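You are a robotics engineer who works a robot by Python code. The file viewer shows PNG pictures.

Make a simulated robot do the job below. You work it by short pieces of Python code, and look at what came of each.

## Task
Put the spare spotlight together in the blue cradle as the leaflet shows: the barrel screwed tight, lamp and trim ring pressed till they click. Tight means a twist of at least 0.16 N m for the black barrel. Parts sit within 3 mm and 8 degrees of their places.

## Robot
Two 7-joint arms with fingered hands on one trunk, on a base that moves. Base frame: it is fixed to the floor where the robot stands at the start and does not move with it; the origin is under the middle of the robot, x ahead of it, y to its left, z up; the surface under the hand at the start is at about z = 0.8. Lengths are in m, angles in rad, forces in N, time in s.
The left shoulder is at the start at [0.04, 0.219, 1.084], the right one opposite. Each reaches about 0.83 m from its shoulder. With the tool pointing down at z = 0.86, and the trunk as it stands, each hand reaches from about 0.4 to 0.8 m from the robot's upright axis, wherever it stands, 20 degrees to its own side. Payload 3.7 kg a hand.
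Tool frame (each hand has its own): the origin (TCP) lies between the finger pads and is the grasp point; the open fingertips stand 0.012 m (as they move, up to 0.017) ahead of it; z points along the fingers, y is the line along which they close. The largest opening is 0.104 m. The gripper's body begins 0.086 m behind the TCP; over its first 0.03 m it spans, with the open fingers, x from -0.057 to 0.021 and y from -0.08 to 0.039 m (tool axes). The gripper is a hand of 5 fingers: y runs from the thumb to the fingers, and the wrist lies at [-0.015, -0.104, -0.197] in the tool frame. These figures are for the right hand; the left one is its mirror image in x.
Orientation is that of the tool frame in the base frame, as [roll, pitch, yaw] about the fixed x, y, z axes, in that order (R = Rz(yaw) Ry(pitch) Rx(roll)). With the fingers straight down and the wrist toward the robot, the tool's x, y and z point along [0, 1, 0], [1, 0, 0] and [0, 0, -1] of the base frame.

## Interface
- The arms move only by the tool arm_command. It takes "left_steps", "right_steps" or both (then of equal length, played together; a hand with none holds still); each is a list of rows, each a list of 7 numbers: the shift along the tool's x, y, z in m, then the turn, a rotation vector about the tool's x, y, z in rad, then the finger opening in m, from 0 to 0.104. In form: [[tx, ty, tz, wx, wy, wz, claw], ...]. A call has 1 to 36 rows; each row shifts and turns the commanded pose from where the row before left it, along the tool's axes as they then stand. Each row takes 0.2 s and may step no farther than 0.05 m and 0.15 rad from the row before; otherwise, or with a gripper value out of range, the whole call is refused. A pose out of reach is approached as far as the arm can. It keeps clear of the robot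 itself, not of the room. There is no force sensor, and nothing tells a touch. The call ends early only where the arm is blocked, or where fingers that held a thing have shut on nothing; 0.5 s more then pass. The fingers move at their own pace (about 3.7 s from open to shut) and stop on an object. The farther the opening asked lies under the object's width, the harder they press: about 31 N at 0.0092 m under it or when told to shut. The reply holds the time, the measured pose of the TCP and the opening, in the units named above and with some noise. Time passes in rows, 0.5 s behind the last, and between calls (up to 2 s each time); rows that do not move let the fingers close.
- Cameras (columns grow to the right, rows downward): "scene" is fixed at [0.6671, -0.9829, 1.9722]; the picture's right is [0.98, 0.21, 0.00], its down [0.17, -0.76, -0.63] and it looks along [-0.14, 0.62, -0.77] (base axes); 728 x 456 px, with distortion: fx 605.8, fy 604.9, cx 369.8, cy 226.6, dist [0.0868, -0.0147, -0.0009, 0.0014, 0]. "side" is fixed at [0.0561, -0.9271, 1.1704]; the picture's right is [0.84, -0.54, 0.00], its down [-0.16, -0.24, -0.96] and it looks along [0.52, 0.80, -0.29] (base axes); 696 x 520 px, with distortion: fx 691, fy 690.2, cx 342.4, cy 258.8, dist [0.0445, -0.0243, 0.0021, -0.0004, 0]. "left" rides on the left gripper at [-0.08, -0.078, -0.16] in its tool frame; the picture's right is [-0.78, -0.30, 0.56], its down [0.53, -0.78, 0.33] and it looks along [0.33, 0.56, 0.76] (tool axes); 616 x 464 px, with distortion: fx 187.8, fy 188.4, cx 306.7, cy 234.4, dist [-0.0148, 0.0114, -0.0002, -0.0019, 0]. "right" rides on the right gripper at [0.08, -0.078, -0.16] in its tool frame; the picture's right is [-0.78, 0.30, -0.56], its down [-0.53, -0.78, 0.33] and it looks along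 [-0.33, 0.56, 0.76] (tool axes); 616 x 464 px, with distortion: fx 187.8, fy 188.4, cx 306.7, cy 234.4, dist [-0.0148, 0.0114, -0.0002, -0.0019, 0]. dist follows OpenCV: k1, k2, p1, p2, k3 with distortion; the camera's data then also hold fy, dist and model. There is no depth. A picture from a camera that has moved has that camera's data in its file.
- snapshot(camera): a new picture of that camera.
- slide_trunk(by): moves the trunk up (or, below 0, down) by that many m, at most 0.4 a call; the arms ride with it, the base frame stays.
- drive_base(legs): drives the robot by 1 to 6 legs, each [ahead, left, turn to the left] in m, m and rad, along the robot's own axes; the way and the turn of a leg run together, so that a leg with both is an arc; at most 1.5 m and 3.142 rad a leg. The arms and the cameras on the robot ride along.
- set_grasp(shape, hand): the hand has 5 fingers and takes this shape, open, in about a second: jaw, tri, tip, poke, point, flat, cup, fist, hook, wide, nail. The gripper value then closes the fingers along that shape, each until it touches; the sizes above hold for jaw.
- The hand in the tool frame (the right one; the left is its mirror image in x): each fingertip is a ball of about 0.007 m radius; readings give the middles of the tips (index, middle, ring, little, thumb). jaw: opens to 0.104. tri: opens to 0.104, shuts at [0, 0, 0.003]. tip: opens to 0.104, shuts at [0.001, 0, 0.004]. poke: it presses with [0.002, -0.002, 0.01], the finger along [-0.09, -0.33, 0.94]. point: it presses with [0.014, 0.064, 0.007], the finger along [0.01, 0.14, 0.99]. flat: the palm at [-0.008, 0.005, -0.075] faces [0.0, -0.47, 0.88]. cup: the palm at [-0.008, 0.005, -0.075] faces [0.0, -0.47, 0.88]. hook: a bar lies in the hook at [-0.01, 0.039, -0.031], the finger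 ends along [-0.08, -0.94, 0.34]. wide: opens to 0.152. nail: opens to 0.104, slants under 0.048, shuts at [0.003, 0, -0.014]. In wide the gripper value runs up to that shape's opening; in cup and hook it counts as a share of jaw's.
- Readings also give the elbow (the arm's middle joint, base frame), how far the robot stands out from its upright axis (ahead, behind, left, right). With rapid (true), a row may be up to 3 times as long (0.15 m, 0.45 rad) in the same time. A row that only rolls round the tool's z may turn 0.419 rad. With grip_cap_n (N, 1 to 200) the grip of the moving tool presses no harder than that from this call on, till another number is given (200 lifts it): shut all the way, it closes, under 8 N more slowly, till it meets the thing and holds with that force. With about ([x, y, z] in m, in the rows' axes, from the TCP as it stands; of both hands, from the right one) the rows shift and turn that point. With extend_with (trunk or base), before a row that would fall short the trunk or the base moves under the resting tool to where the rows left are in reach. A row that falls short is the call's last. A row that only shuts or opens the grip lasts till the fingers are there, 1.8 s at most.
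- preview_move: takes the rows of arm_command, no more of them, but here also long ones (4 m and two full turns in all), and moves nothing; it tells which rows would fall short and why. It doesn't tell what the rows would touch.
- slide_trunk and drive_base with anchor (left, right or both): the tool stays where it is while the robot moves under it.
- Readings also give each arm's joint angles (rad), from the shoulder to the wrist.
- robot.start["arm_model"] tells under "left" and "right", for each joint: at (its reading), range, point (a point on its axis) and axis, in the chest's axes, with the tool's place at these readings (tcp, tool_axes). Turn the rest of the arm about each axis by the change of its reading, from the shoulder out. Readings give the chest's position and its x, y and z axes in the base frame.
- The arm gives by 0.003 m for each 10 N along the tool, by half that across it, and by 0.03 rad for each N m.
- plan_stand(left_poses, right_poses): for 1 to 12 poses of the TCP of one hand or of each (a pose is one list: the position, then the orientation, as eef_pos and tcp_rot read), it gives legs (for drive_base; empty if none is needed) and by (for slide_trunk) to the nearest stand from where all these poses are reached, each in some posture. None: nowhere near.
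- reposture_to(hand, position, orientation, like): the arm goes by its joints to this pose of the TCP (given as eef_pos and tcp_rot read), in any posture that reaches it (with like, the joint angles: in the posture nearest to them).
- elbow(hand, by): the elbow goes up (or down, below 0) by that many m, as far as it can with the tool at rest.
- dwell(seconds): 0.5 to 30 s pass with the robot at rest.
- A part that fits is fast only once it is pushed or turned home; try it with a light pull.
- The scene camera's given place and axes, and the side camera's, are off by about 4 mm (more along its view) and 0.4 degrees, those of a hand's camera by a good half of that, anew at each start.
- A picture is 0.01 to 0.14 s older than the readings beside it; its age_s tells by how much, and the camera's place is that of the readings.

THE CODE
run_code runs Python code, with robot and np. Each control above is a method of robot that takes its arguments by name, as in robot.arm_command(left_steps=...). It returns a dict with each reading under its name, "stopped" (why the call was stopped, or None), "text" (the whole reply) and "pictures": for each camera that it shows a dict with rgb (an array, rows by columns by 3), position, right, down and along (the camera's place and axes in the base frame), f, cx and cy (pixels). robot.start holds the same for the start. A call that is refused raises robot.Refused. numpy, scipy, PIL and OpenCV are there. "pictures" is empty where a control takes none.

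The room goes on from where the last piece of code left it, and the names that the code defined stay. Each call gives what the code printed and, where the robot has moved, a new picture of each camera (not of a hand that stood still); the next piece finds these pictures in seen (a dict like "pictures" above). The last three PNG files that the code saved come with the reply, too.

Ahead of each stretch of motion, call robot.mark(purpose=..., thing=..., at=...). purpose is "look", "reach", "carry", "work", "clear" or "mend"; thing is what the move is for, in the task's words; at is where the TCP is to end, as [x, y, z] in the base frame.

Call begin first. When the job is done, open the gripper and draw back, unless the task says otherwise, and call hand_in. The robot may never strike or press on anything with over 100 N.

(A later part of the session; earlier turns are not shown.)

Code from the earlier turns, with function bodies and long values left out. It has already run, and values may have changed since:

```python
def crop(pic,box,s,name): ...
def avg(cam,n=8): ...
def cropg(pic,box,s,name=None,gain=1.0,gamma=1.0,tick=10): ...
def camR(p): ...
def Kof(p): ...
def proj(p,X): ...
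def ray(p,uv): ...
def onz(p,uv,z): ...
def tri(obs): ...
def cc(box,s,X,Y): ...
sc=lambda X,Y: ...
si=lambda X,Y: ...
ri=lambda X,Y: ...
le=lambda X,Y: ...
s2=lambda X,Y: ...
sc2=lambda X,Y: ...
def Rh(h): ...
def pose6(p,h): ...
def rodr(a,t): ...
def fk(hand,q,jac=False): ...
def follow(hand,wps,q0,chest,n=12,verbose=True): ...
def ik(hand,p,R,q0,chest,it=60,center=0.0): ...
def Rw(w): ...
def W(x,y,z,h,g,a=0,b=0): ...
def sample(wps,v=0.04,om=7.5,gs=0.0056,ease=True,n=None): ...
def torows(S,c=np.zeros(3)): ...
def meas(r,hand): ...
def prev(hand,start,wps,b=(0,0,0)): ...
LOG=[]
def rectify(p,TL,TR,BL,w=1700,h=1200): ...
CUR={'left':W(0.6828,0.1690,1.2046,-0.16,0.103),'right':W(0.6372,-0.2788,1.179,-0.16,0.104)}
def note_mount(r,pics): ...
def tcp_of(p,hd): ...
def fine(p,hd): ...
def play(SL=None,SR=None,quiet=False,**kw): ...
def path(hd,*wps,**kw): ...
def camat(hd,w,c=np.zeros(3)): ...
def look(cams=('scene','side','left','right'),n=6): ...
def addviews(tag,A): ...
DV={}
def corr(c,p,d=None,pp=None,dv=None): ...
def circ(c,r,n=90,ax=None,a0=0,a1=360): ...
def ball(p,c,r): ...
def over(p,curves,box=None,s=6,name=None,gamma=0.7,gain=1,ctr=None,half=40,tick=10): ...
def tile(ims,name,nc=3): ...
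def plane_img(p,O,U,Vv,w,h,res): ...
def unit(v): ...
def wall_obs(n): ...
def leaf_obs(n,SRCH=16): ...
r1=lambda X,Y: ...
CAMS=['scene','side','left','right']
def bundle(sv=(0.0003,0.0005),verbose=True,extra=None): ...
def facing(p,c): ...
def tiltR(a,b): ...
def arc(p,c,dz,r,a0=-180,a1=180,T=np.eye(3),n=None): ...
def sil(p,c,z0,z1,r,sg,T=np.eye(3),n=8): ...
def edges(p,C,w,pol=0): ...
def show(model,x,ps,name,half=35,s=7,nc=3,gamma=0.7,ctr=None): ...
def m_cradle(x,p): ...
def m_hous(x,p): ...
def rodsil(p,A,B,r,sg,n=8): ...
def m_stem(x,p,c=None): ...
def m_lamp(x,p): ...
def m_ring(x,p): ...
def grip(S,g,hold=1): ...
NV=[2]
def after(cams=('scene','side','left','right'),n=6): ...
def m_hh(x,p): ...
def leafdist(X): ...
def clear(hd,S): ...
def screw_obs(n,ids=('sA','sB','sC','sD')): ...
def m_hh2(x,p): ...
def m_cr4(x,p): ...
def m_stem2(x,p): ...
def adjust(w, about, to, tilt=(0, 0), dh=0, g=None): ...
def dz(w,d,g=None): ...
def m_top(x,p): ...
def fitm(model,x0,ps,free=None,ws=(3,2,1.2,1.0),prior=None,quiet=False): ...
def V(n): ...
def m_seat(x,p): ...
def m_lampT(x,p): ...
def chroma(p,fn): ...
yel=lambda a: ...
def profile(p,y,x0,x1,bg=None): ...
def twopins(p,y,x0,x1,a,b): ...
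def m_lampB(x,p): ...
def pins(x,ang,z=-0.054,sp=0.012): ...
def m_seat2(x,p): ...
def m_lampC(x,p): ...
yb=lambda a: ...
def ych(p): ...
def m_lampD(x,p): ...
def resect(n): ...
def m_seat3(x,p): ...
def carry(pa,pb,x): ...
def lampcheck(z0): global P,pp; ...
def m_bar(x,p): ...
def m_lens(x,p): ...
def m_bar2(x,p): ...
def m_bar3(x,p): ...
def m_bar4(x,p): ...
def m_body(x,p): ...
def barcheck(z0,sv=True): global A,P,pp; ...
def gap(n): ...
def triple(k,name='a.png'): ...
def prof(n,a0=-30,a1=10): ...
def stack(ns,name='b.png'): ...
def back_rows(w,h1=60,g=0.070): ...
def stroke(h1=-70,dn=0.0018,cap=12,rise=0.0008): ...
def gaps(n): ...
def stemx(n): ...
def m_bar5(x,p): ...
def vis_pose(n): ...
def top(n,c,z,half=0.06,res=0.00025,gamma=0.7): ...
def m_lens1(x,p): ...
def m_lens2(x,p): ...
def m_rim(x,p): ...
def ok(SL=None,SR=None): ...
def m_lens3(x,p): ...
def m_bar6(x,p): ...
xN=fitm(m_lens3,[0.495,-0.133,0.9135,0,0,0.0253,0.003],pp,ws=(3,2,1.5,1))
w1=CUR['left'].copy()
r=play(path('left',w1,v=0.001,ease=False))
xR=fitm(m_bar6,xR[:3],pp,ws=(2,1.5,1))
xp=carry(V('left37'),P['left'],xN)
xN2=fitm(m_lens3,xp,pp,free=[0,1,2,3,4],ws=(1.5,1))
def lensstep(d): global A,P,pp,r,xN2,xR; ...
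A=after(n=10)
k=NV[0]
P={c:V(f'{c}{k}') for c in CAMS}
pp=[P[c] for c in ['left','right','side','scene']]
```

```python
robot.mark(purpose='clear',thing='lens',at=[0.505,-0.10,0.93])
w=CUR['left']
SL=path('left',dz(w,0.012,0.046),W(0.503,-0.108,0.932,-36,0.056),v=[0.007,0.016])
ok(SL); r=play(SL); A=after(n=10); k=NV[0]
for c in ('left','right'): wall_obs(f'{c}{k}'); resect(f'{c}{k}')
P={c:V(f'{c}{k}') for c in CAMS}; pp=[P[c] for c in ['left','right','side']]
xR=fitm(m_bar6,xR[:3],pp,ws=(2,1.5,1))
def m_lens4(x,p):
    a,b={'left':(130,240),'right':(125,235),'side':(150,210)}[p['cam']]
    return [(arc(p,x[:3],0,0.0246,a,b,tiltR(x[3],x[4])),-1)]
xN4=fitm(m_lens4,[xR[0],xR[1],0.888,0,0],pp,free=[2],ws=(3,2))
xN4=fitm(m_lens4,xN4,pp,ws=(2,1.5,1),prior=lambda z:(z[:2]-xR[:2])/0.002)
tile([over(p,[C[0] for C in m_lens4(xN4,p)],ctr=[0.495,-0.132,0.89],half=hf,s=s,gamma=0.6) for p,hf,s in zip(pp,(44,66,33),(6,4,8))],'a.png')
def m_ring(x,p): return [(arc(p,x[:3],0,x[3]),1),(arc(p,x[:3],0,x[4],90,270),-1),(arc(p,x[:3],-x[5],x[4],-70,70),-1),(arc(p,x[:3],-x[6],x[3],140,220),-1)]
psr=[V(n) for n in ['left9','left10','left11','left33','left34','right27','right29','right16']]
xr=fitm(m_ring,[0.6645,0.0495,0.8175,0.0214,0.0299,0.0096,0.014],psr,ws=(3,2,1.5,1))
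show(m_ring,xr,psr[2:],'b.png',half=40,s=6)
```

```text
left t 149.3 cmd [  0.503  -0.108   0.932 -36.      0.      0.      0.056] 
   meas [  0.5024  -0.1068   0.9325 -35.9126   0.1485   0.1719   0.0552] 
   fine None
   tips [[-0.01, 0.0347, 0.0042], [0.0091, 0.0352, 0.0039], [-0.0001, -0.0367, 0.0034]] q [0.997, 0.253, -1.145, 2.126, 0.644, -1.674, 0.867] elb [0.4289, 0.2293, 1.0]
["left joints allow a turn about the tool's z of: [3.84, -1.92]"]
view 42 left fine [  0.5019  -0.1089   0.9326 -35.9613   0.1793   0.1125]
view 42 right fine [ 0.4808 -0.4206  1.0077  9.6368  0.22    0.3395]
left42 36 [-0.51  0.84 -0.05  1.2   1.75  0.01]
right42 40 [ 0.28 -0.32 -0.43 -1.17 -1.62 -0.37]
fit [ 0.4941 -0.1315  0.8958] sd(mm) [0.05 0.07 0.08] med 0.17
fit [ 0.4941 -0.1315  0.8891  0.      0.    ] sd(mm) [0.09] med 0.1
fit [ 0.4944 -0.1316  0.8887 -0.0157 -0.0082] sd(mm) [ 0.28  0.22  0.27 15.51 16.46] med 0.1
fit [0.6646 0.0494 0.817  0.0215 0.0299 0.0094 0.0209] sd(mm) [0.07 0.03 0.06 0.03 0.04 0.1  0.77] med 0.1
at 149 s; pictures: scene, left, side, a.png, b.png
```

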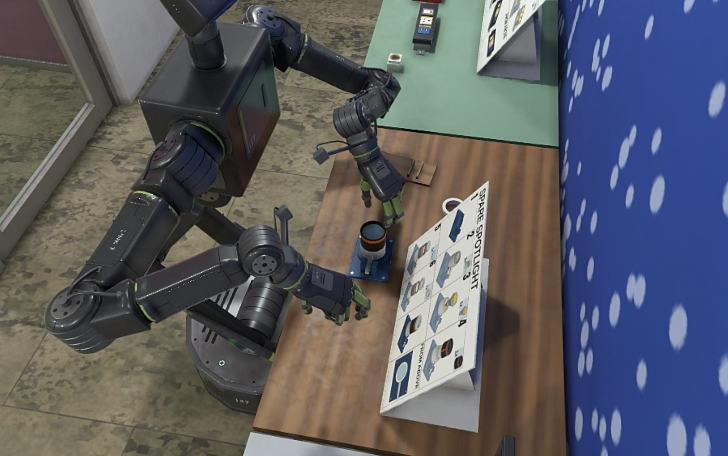

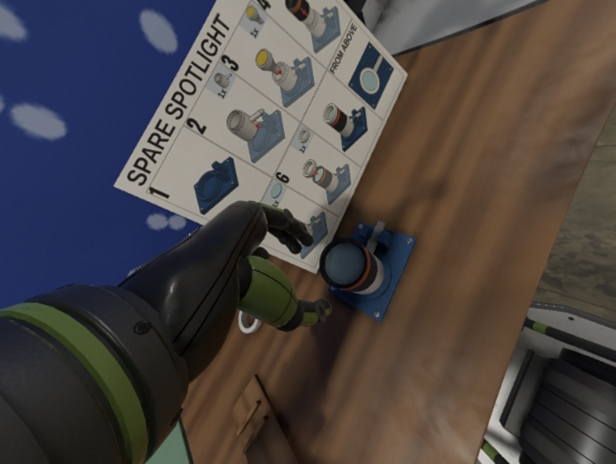

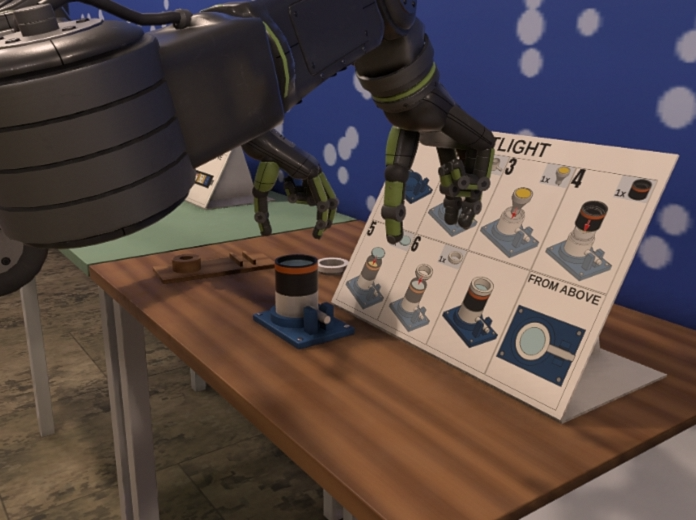

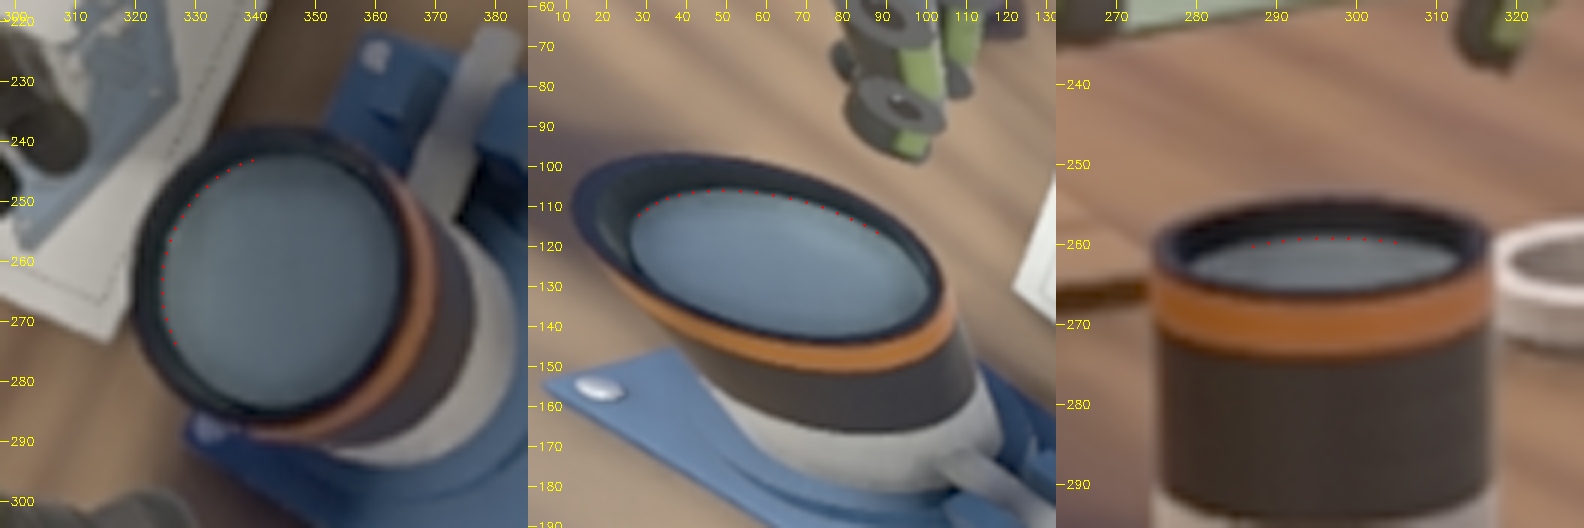

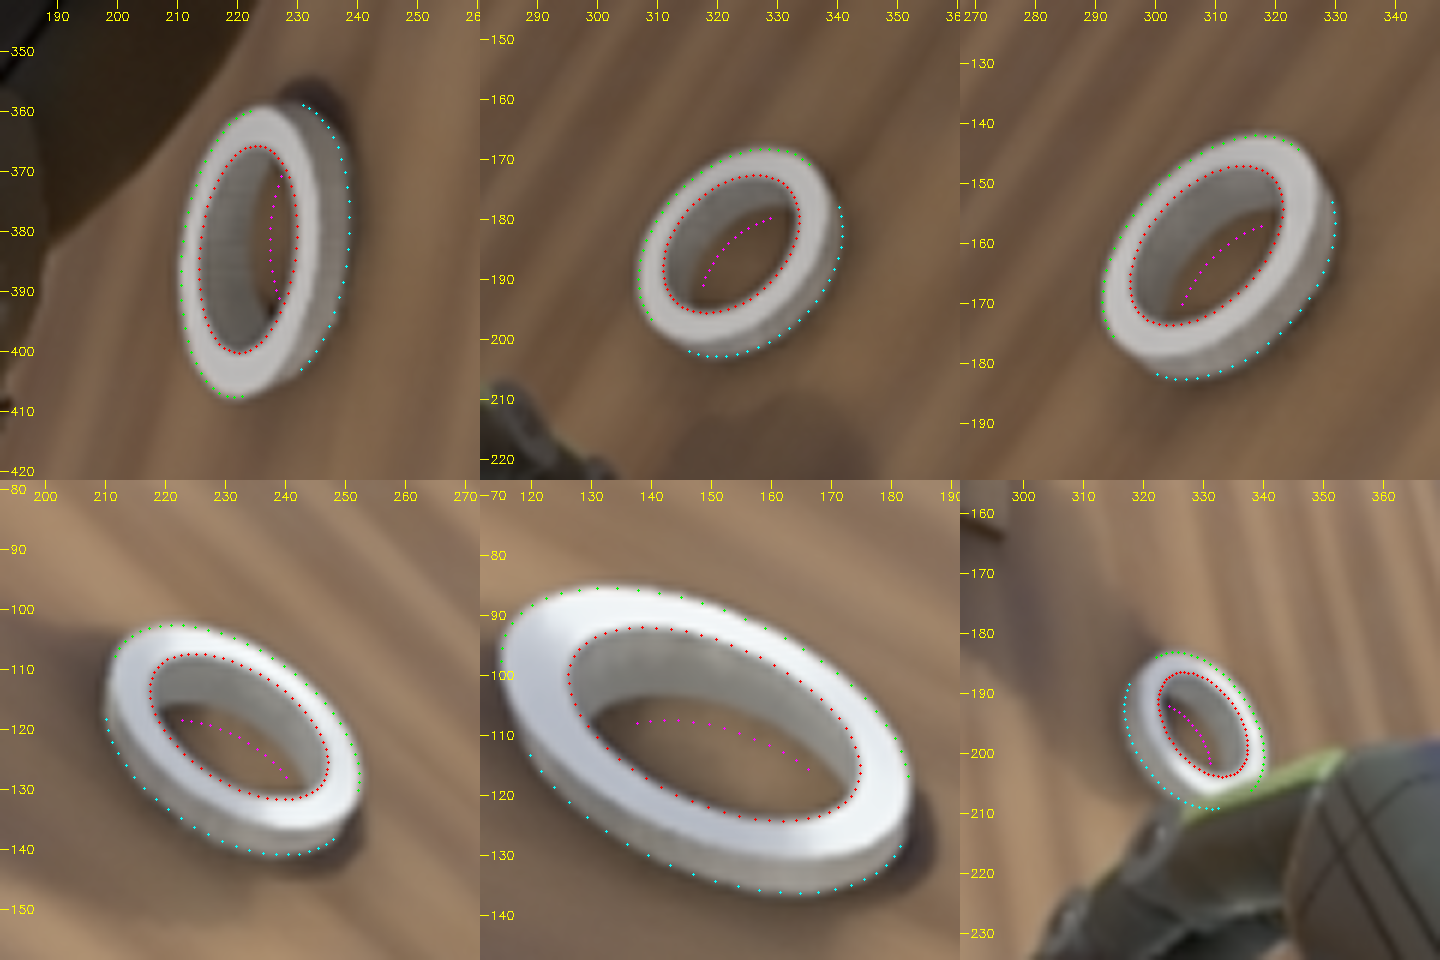

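```python
robot.mark(purpose='reach',thing='trim ring',at=[0.665,0.049,0.816])
SL=path('left',W(0.55,0.0,0.925,-36,0.072),W(0.65,0.047,0.875,-36,0.076),W(0.6665,0.0492,0.84,-36,0.076),v=[0.035,0.035,0.016])
ok(SL); clear('left',SL)
r=play(SL); A=after(n=8); k=NV[0]
print(wall_obs(f'left{k}')); resect(f'left{k}')
P={c:V(f'{c}{k}') for c in CAMS}
def m_ring2(x,p): return [(arc(p,x[:3],0,x[3],-60,220),1),(arc(p,x[:3],0,x[4],90,210),-1),(arc(p,x[:3],-x[5],x[4],-50,70),-1)]
xr2=fitm(m_ring2,xr[:6],[P['left']],free=[0,1],ws=(2,1.5,1))
t,R=tcp_of(corr('left',A['left'],d=DV.get(f'left{k}',np.zeros(6))),'left'); print(t)
tips=[t+R@np.array(LOG[-1]['left_fingertips'][j]) for j in (0,1,4)]; print([np.linalg.norm((q-xr2[:3])[:2]) for q in tips])
tile([over(p,[C[0] for C in m_ring2(xr2,p)]+[ball(p,q,0.007) for q in tips],ctr=xr2[:3]+[0,0,0.01],half=hf,s=s,gamma=0.6) for p,hf,s in [(P['left'],54,5),(P['side'],38,7),(P['right'],54,5)]],'a.png',3)
```

```text
leaflet clearance [0.0486 0.062  0.0902 0.1372 0.1729 0.1376]
left t 152.0 cmd [  0.6665   0.0492   0.84   -36.       0.       0.       0.076 ] 
   meas [  0.6648   0.0498   0.841  -35.9124   0.2631   0.1719   0.0773] 
   fine None
   tips [[-0.0091, 0.0455, 0.0038], [0.0084, 0.0446, 0.0037], [-0.0006, -0.0452, 0.0038]] q [0.894, 0.588, -1.0, 1.646, 0.874, -1.114, 0.248] elb [0.3812, 0.329, 1.0015]
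["left joints allow a turn about the tool's z of: [1.745, -1.571]"]
view 43 left fine [  0.6648   0.0498   0.8405 -35.8838   0.2494   0.2239]
view 43 right fine [ 0.4808 -0.4206  1.0077  9.6188  0.2182  0.3465]
4
left43 4 [-0.08 -0.7  -0.24 -0.64  0.18 -0.17]
fit [0.6646 0.0495 0.817  0.0215 0.0299 0.0094] sd(mm) [0.05 0.07] med 0.1
[0.665  0.0491 0.841 ]
[np.float64(0.04694333278876081), np.float64(0.04588016049608938), np.float64(0.04467755537685986)]
at 152 s; pictures: scene, left, side, a.png
```

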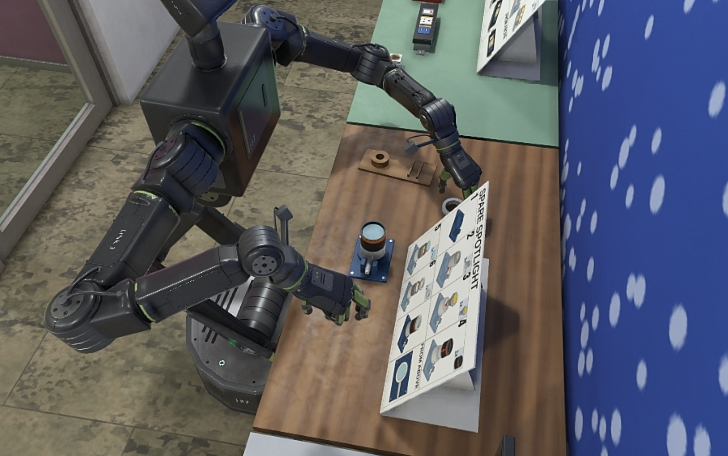

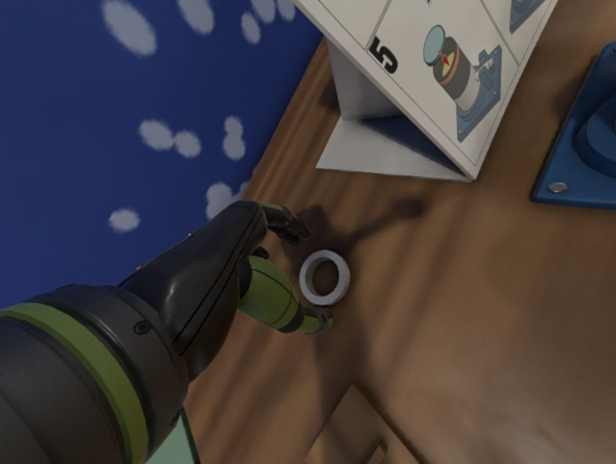

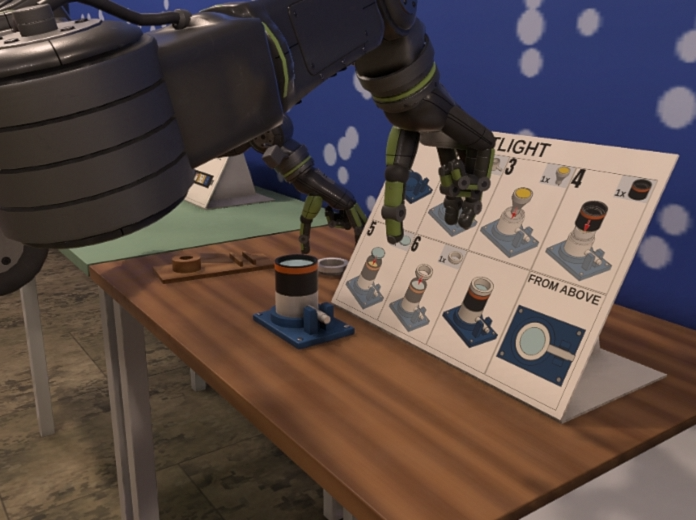

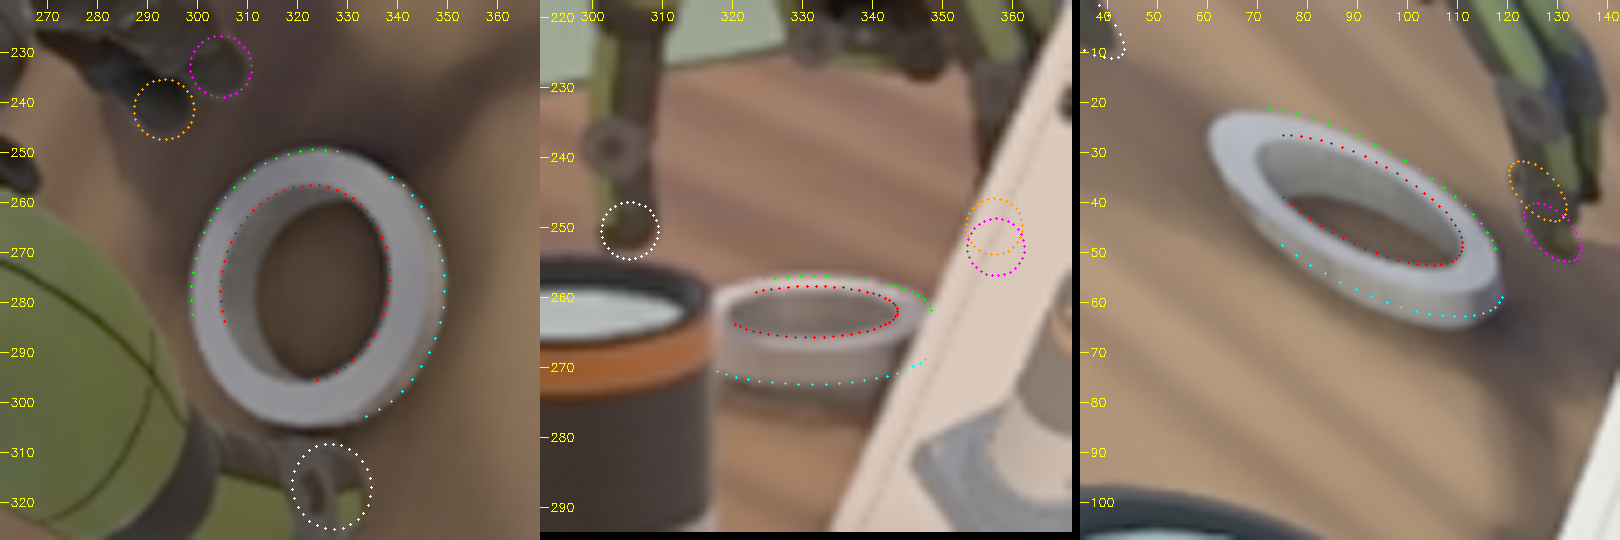

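```python
SL=path('left',W(0.6663,0.0495,0.8148,-36,0.070),v=0.008)
r=play(grip(SL,0.044,1),grip_cap_n=18); A=after(('left','side')); k=NV[0]
wall_obs(f'left{k}'); resect(f'left{k}')
def m_ring3(x,p):
    c=x[:3]; T=tiltR(x[3],x[4]); c_=p['cam']
    rg={'left':[(-50,190),(150,200),(-30,80)],'side':[(-180,180),(120,240),(-50,50)],'right':[(-180,180),(130,240),(-60,30)]}[c_]
    return [(arc(p,c,0,0.0215,*rg[0],T),1),arc(p,c,0,0.0299,*rg[1],T),(arc(p,c,-0.0094,0.0299,*rg[2],T),-1)]
pp=[V(f'left{k}'),V(f'side{k}')]
xg=fitm(m_ring3,np.r_[xr2[:3],0,0],pp,ws=(2,1.5,1)); show(m_ring3,xg,pp,'a.png',half=45,s=8)
```

```text
left t 154.7 cmd [  0.6663   0.0495   0.8148 -36.       0.       0.       0.044 ] 
   meas [  0.6662   0.0496   0.8143 -35.8551   0.2058   0.2292   0.0489] 
   fine None
   tips [[-0.0091, 0.0309, 0.004], [0.009, 0.0305, 0.004], [0.0002, -0.0346, 0.0025]] q [0.855, 0.576, -1.014, 1.606, 0.845, -1.058, 0.232] elb [0.3803, 0.3255, 0.9904]
["left joints allow a turn about the tool's z of: [1.745, -1.745]"]
view 44 left fine [  0.6648   0.0491   0.8155 -35.883    0.2851   0.2275]
left44 3 [-0.12 -0.05  0.03 -0.19  0.04  0.17]
fit [0.6644 0.0505 0.8174 0.0149 0.0277] sd(mm) [0.08 0.07 0.08 3.51 3.67] med 0.12
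at 155 s; pictures: scene, left, side, a.png
```

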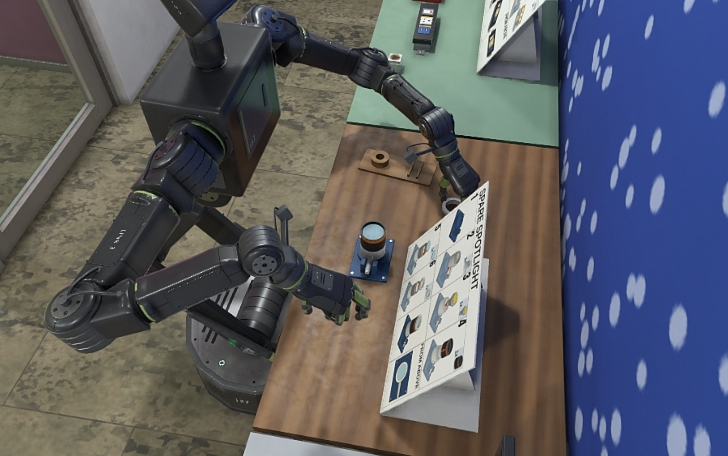

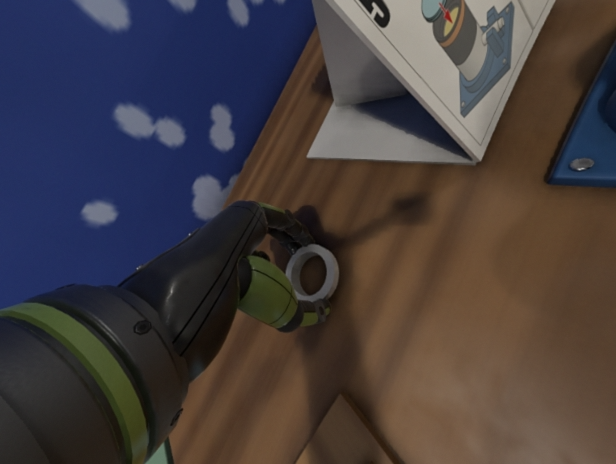

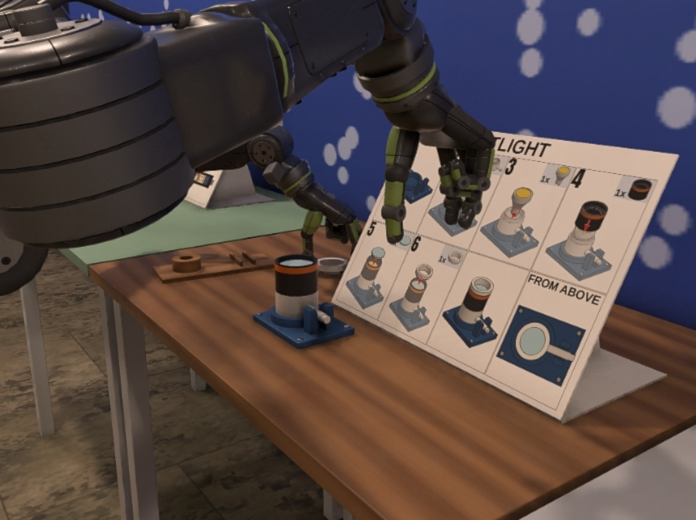

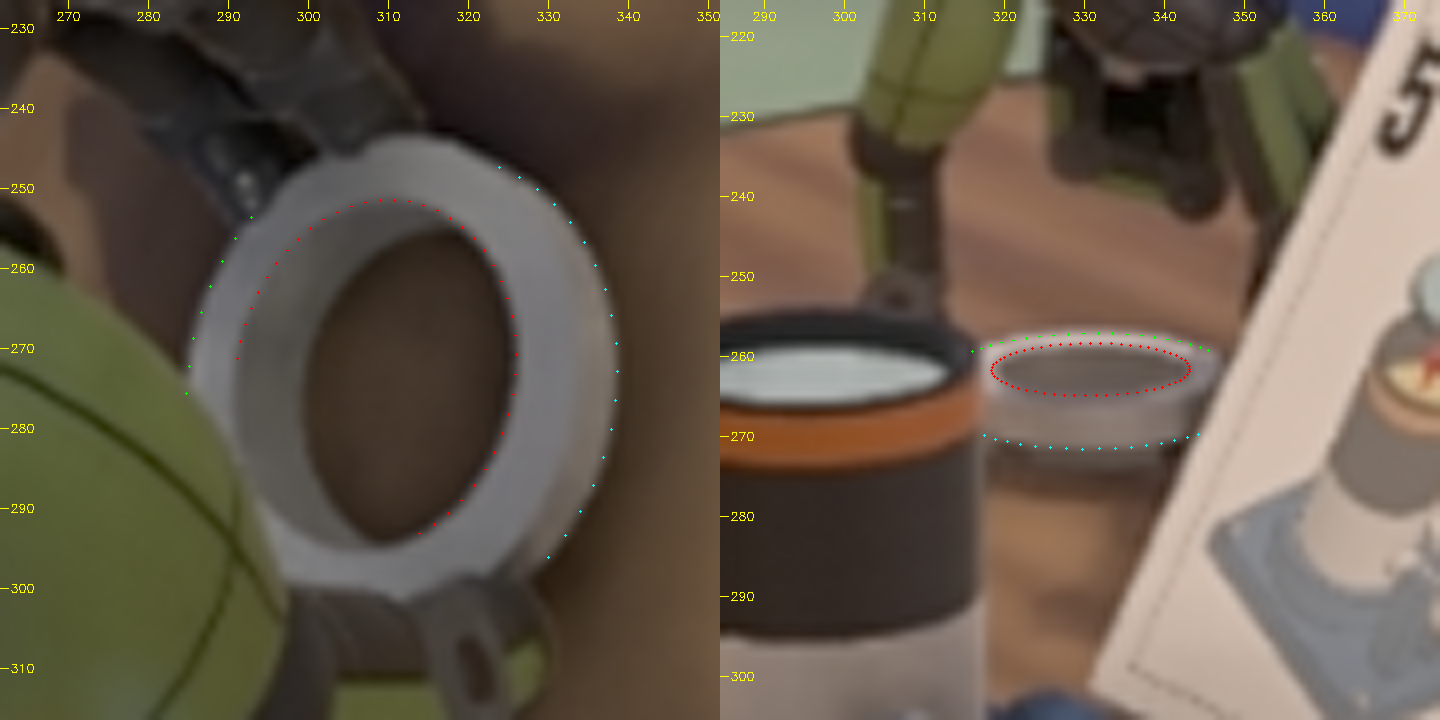

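```python
robot.mark(purpose='carry',thing='trim ring',at=[0.495,-0.132,0.903])
SL=path('left',W(0.662,0.048,0.845,-36,0.044),W(0.56,0.0,0.92,-36,0.044),W(0.501,-0.115,0.932,-36,0.044),W(0.4958,-0.1318,0.9195,-36,0.044),v=[0.014,0.032,0.03,0.01])
ok(SL); clear('left',SL)
r=play(SL)
def ringcheck(z0,ws=(3,2,1.5,1)):
    global A,P,pp,xR,k
    A=after(n=10); k=NV[0]
    for c in ('left','right'): wall_obs(f'{c}{k}'); resect(f'{c}{k}')
    P={c:V(f'{c}{k}') for c in CAMS}; pp=[P[c] for c in ['left','right','side']]
    xR=fitm(lambda x,p:m_bar6(x,p)[1:],xR[:3],pp,ws=(2.5,1.5,1))
    x=fitm(m_ring3,np.r_[xR[:2],z0,0,0],pp,ws=ws)
    tile([over(p,[C[0] if isinstance(C,tuple) else C for C in m_ring3(x,p)+m_bar6(xR,p)[1:]],ctr=[0.495,-0.132,0.9],half=hf,s=s) for p,hf,s in zip(pp,(44,66,33),(6,4,8))],'a.png')
    return x
xg=ringcheck(0.922)
```

```text
leaflet clearance [0.0406 0.0559 0.0844 0.1297 0.1687 0.137 ]
left t 158.0 cmd [  0.4958  -0.1318   0.9195 -36.       0.       0.       0.044 ] 
   meas [  0.495   -0.1319   0.9202 -35.855    0.2631   0.2292   0.0485] 
   fine None
   tips [[-0.0088, 0.0299, 0.0041], [0.009, 0.0305, 0.004], [-0.0001, -0.0362, 0.0037]] q [0.988, 0.188, -1.201, 2.08, 0.588, -1.663, 0.901] elb [0.4331, 0.2101, 0.9971]
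["left joints allow a turn about the tool's z of: [3.84, -0.524]"]
view 45 left fine [  0.4955  -0.1309   0.9194 -35.8717   0.2978   0.2577]
view 45 right fine [ 0.4807 -0.4205  1.0077  9.6358  0.2264  0.329 ]
left45 36 [-0.2  -0.59 -0.6  -0.46  0.66  0.09]
right45 40 [ 0.29 -0.31 -0.4  -1.13 -1.57 -0.44]
fit [ 0.494  -0.1315  0.8959] sd(mm) [0.06 0.1  0.11] med 0.18
fit [ 0.4944 -0.13    0.9228  0.0074 -0.01  ] sd(mm) [0.06 0.07 0.07 3.   2.42] med 0.16
at 158 s; pictures: scene, left, side, a.png
```

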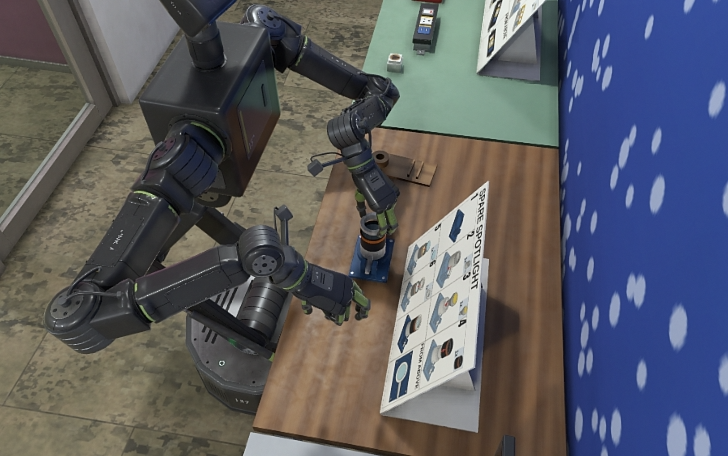

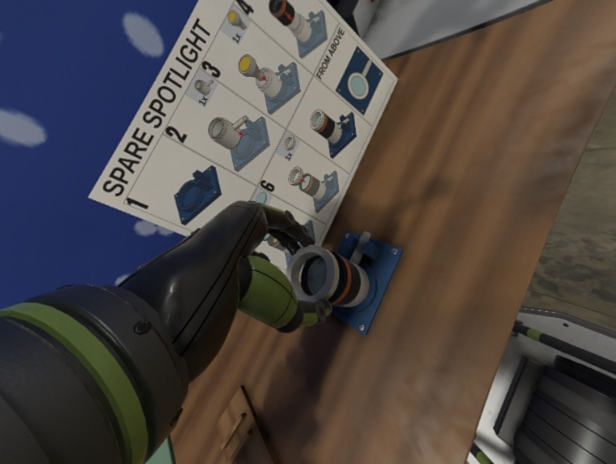

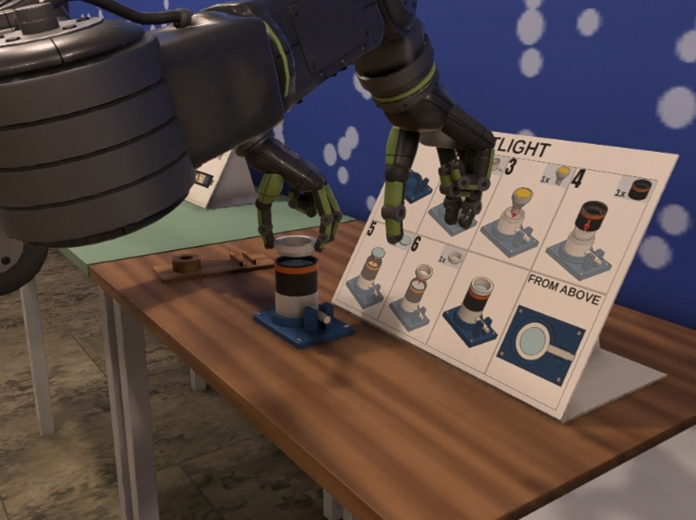

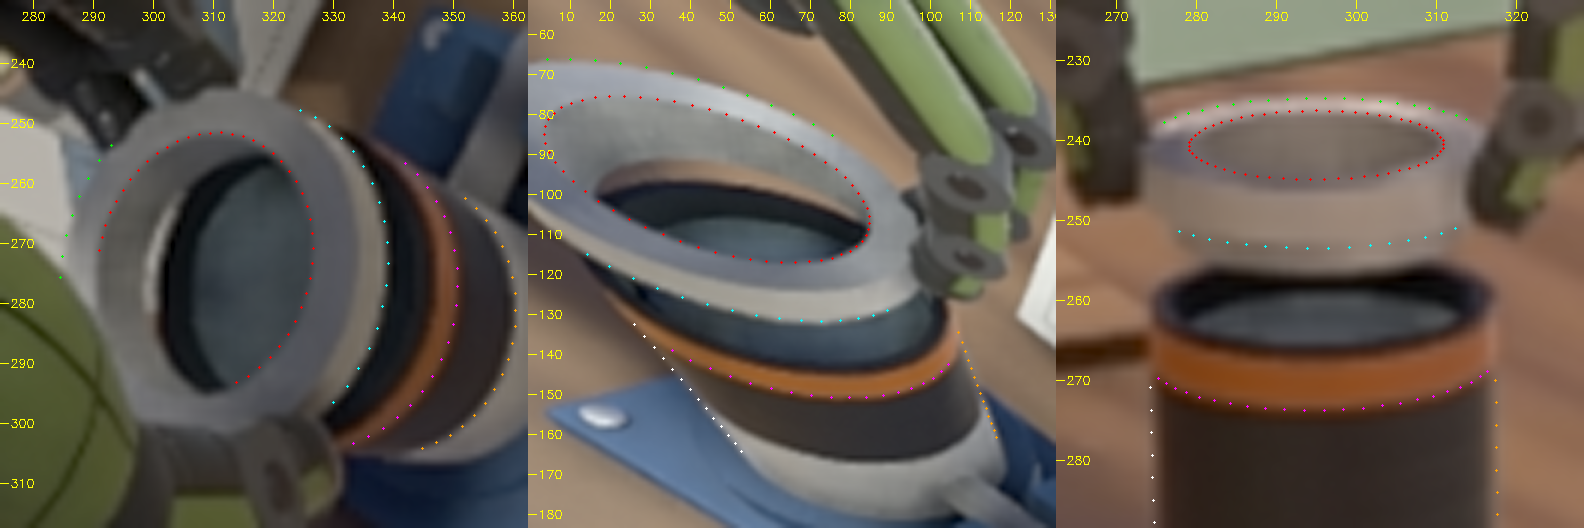

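```python
w1=adjust(CUR['left'],xg[:3],[0.494,-0.1314,0.9118],(0.005,-0.007))
r=play(path('left',w1,v=0.004)); xg=ringcheck(0.912)
```

```text
left t 159.5 cmd [  0.4954  -0.1332   0.9086 -36.      -0.4675  -0.1561   0.044 ] 
   meas [  0.4954  -0.1325   0.9095 -35.8555   0.034   -0.1146   0.0485] 
   fine None
   tips [[-0.0088, 0.0299, 0.0041], [0.009, 0.0305, 0.004], [-0.0001, -0.0362, 0.0037]] q [0.965, 0.195, -1.218, 2.075, 0.562, -1.635, 0.902] elb [0.4256, 0.2112, 0.9921]
["left joints allow a turn about the tool's z of: [3.84, -0.524]"]
view 46 left fine [  0.4956  -0.1325   0.9099 -35.781   -0.0636  -0.0956]
view 46 right fine [ 0.4807 -0.4206  1.0077  9.6151  0.2162  0.3437]
left46 34 [ 0.86 -0.55 -0.63 -0.52 -0.19 -1.25]
right46 39 [ 0.36 -0.34 -0.39 -1.01 -1.51 -0.43]
fit [ 0.4939 -0.1316  0.896 ] sd(mm) [0.06 0.1  0.11] med 0.1
fit [ 0.494  -0.1319  0.9122  0.0013  0.0013] sd(mm) [0.05 0.06 0.07 3.12 2.31] med 0.15
at 159 s; pictures: scene, left, side, a.png
```

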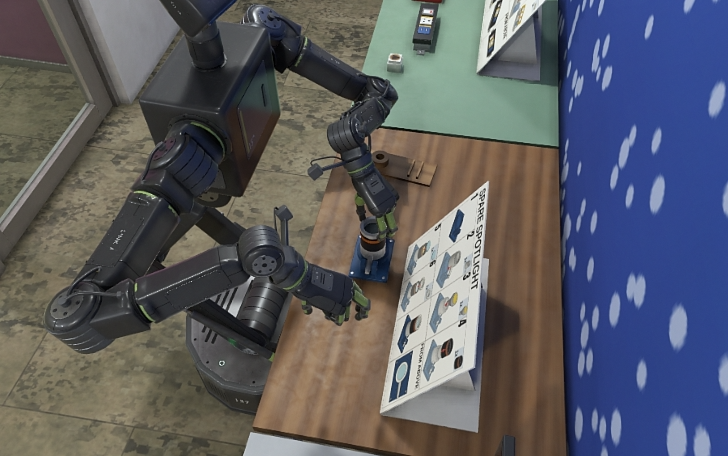

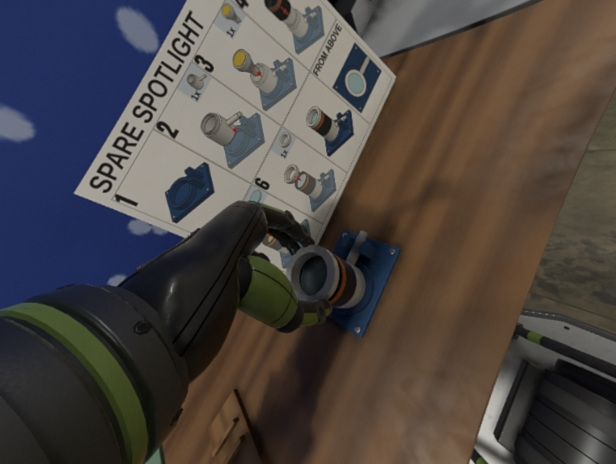

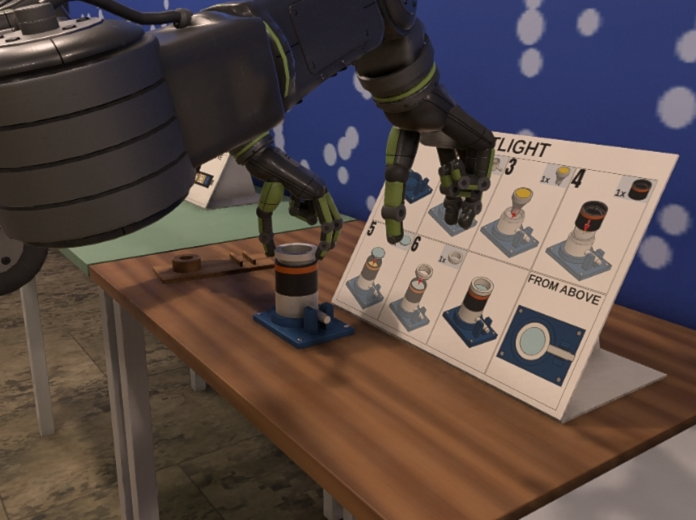

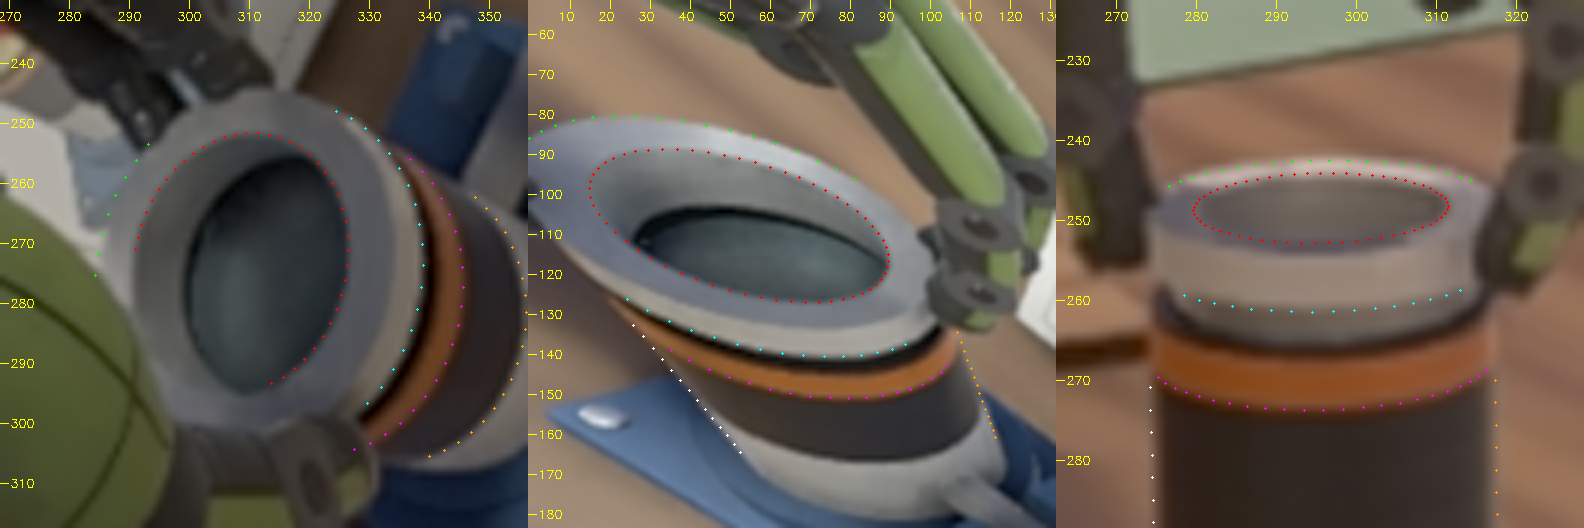

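```python
robot.mark(purpose='work',thing='trim ring',at=[0.4955,-0.1325,0.901])
w=CUR['left']
SL=path('left',dz(w,-0.0075,0.040),dz(w,-0.0135,0.040),v=[0.0025,0.002])
r=play(SL,grip_cap_n=28); xg=ringcheck(0.905)
```

```text
left t 161.5 cmd [  0.4954  -0.1332   0.8951 -36.      -0.4675  -0.1561   0.04  ] 
   meas [  0.494   -0.134    0.9013 -35.912   -0.4923  -0.1719   0.0465] 
   fine None
   tips [[-0.0084, 0.03, 0.0038], [0.009, 0.0305, 0.004], [0.0024, -0.0353, 0.0032]] q [0.948, 0.202, -1.234, 2.072, 0.534, -1.611, 0.899] elb [0.4215, 0.2128, 0.9847]
["left joints allow a turn about the tool's z of: [3.84, -1.92]"]
view 47 left fine [  0.4943  -0.133    0.9021 -35.8985  -0.5258  -0.0628]
view 47 right fine [ 0.4801 -0.4214  1.0094  9.4848  0.0654  0.2092]
left47 33 [ 0.34 -0.67  0.27 -0.02  0.02 -0.69]
right47 39 [-0.73 -0.48  0.22 -0.91  1.6   0.61]
fit [ 0.4938 -0.1316  0.8959] sd(mm) [0.06 0.1  0.11] med 0.14
fit [ 0.4942 -0.1316  0.9052  0.0007 -0.0037] sd(mm) [0.06 0.06 0.07 2.91 2.32] med 0.17
at 161 s; pictures: scene, left, side, a.png
```

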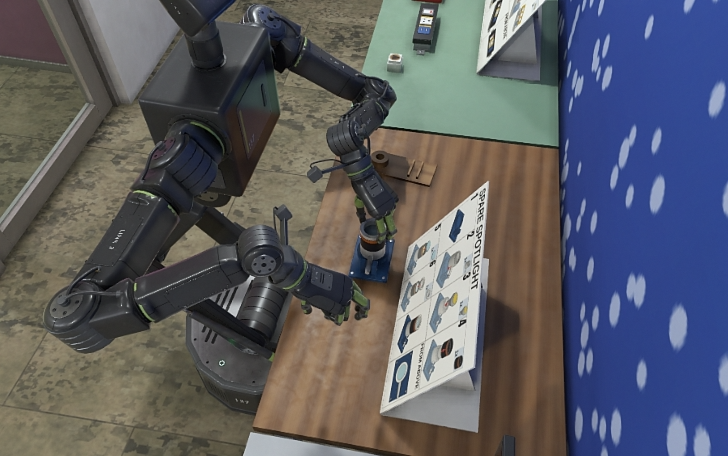

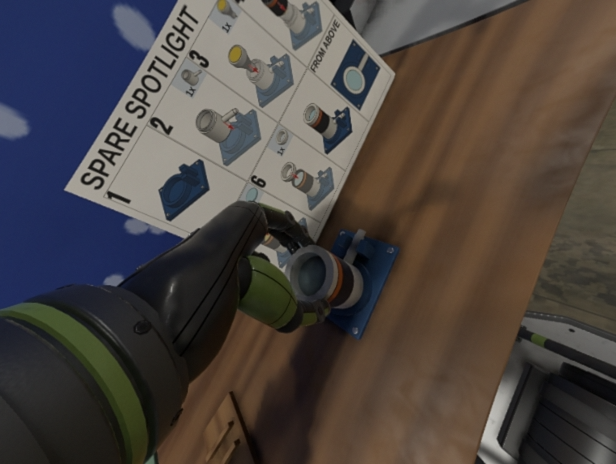

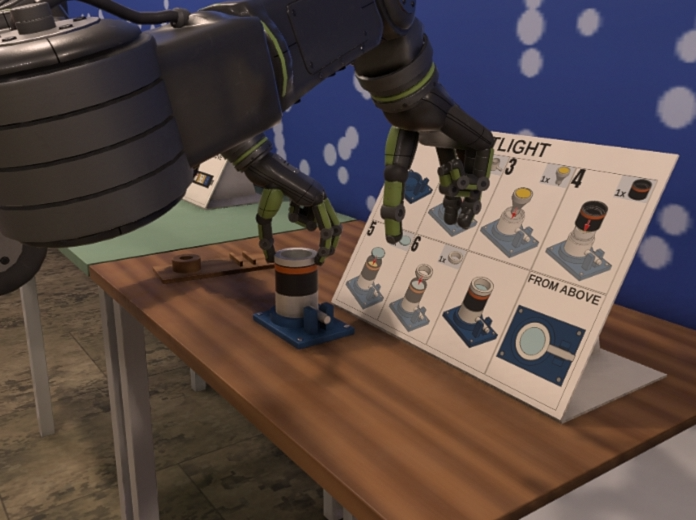

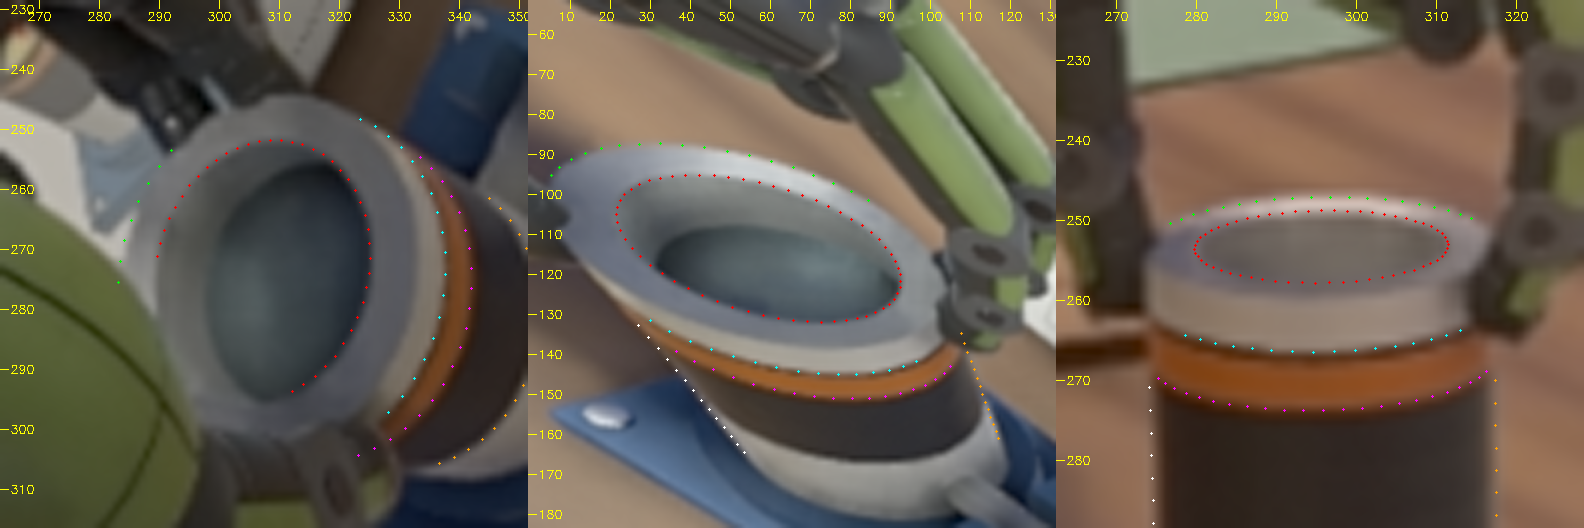

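```python
w=CUR['left'].copy(); w[2]=0.9008
r=play(path('left',w,v=0.003,ease=False),quiet=True)
w1=w.copy(); w1[6]=0.048; w2=w1.copy(); w2[2]=0.9024; w3=w1.copy(); w3[2]=0.9038
r=play(np.array([w,w1,w2,w3]),grip_cap_n=7); xg=ringcheck(0.907)
stack(['side47',f'side{k}']); print(stemx('side47'),stemx(f'side{k}'))
```

```text
left t 163.2 cmd [  0.4954  -0.1332   0.9038 -36.      -0.4675  -0.1561   0.048 ] 
   meas [  0.4941  -0.1346   0.9035 -35.9126  -0.2058  -0.1146   0.0521] 
   fine None
   tips [[-0.0092, 0.0306, 0.0039], [0.0083, 0.0321, 0.004], [-0.0002, -0.0364, 0.0028]] q [0.951, 0.199, -1.229, 2.073, 0.545, -1.621, 0.899] elb [0.4258, 0.2111, 0.9888]
["left joints allow a turn about the tool's z of: [3.84, -1.92]"]
view 48 left fine [  0.4941  -0.1329   0.903  -35.9138  -0.054   -0.1078]
view 48 right fine [ 0.4814 -0.4205  1.0085  9.5643  0.1186  0.3321]
left48 33 [-0.1  -1.07 -0.3  -0.5   1.03 -0.12]
right48 39 [-0.06  0.23 -0.   -0.08 -0.11  0.63]
fit [ 0.4937 -0.1323  0.8961] sd(mm) [0.06 0.1  0.11] med 0.16
fit [ 0.4941 -0.1322  0.9053  0.001   0.0005] sd(mm) [0.05 0.06 0.06 2.84 2.27] med 0.2
(np.float64(-0.125), np.float64(0.0)) (np.float64(0.75), np.float64(-0.25))
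at 163 s; pictures: scene, left, side, a.png, b.png
```

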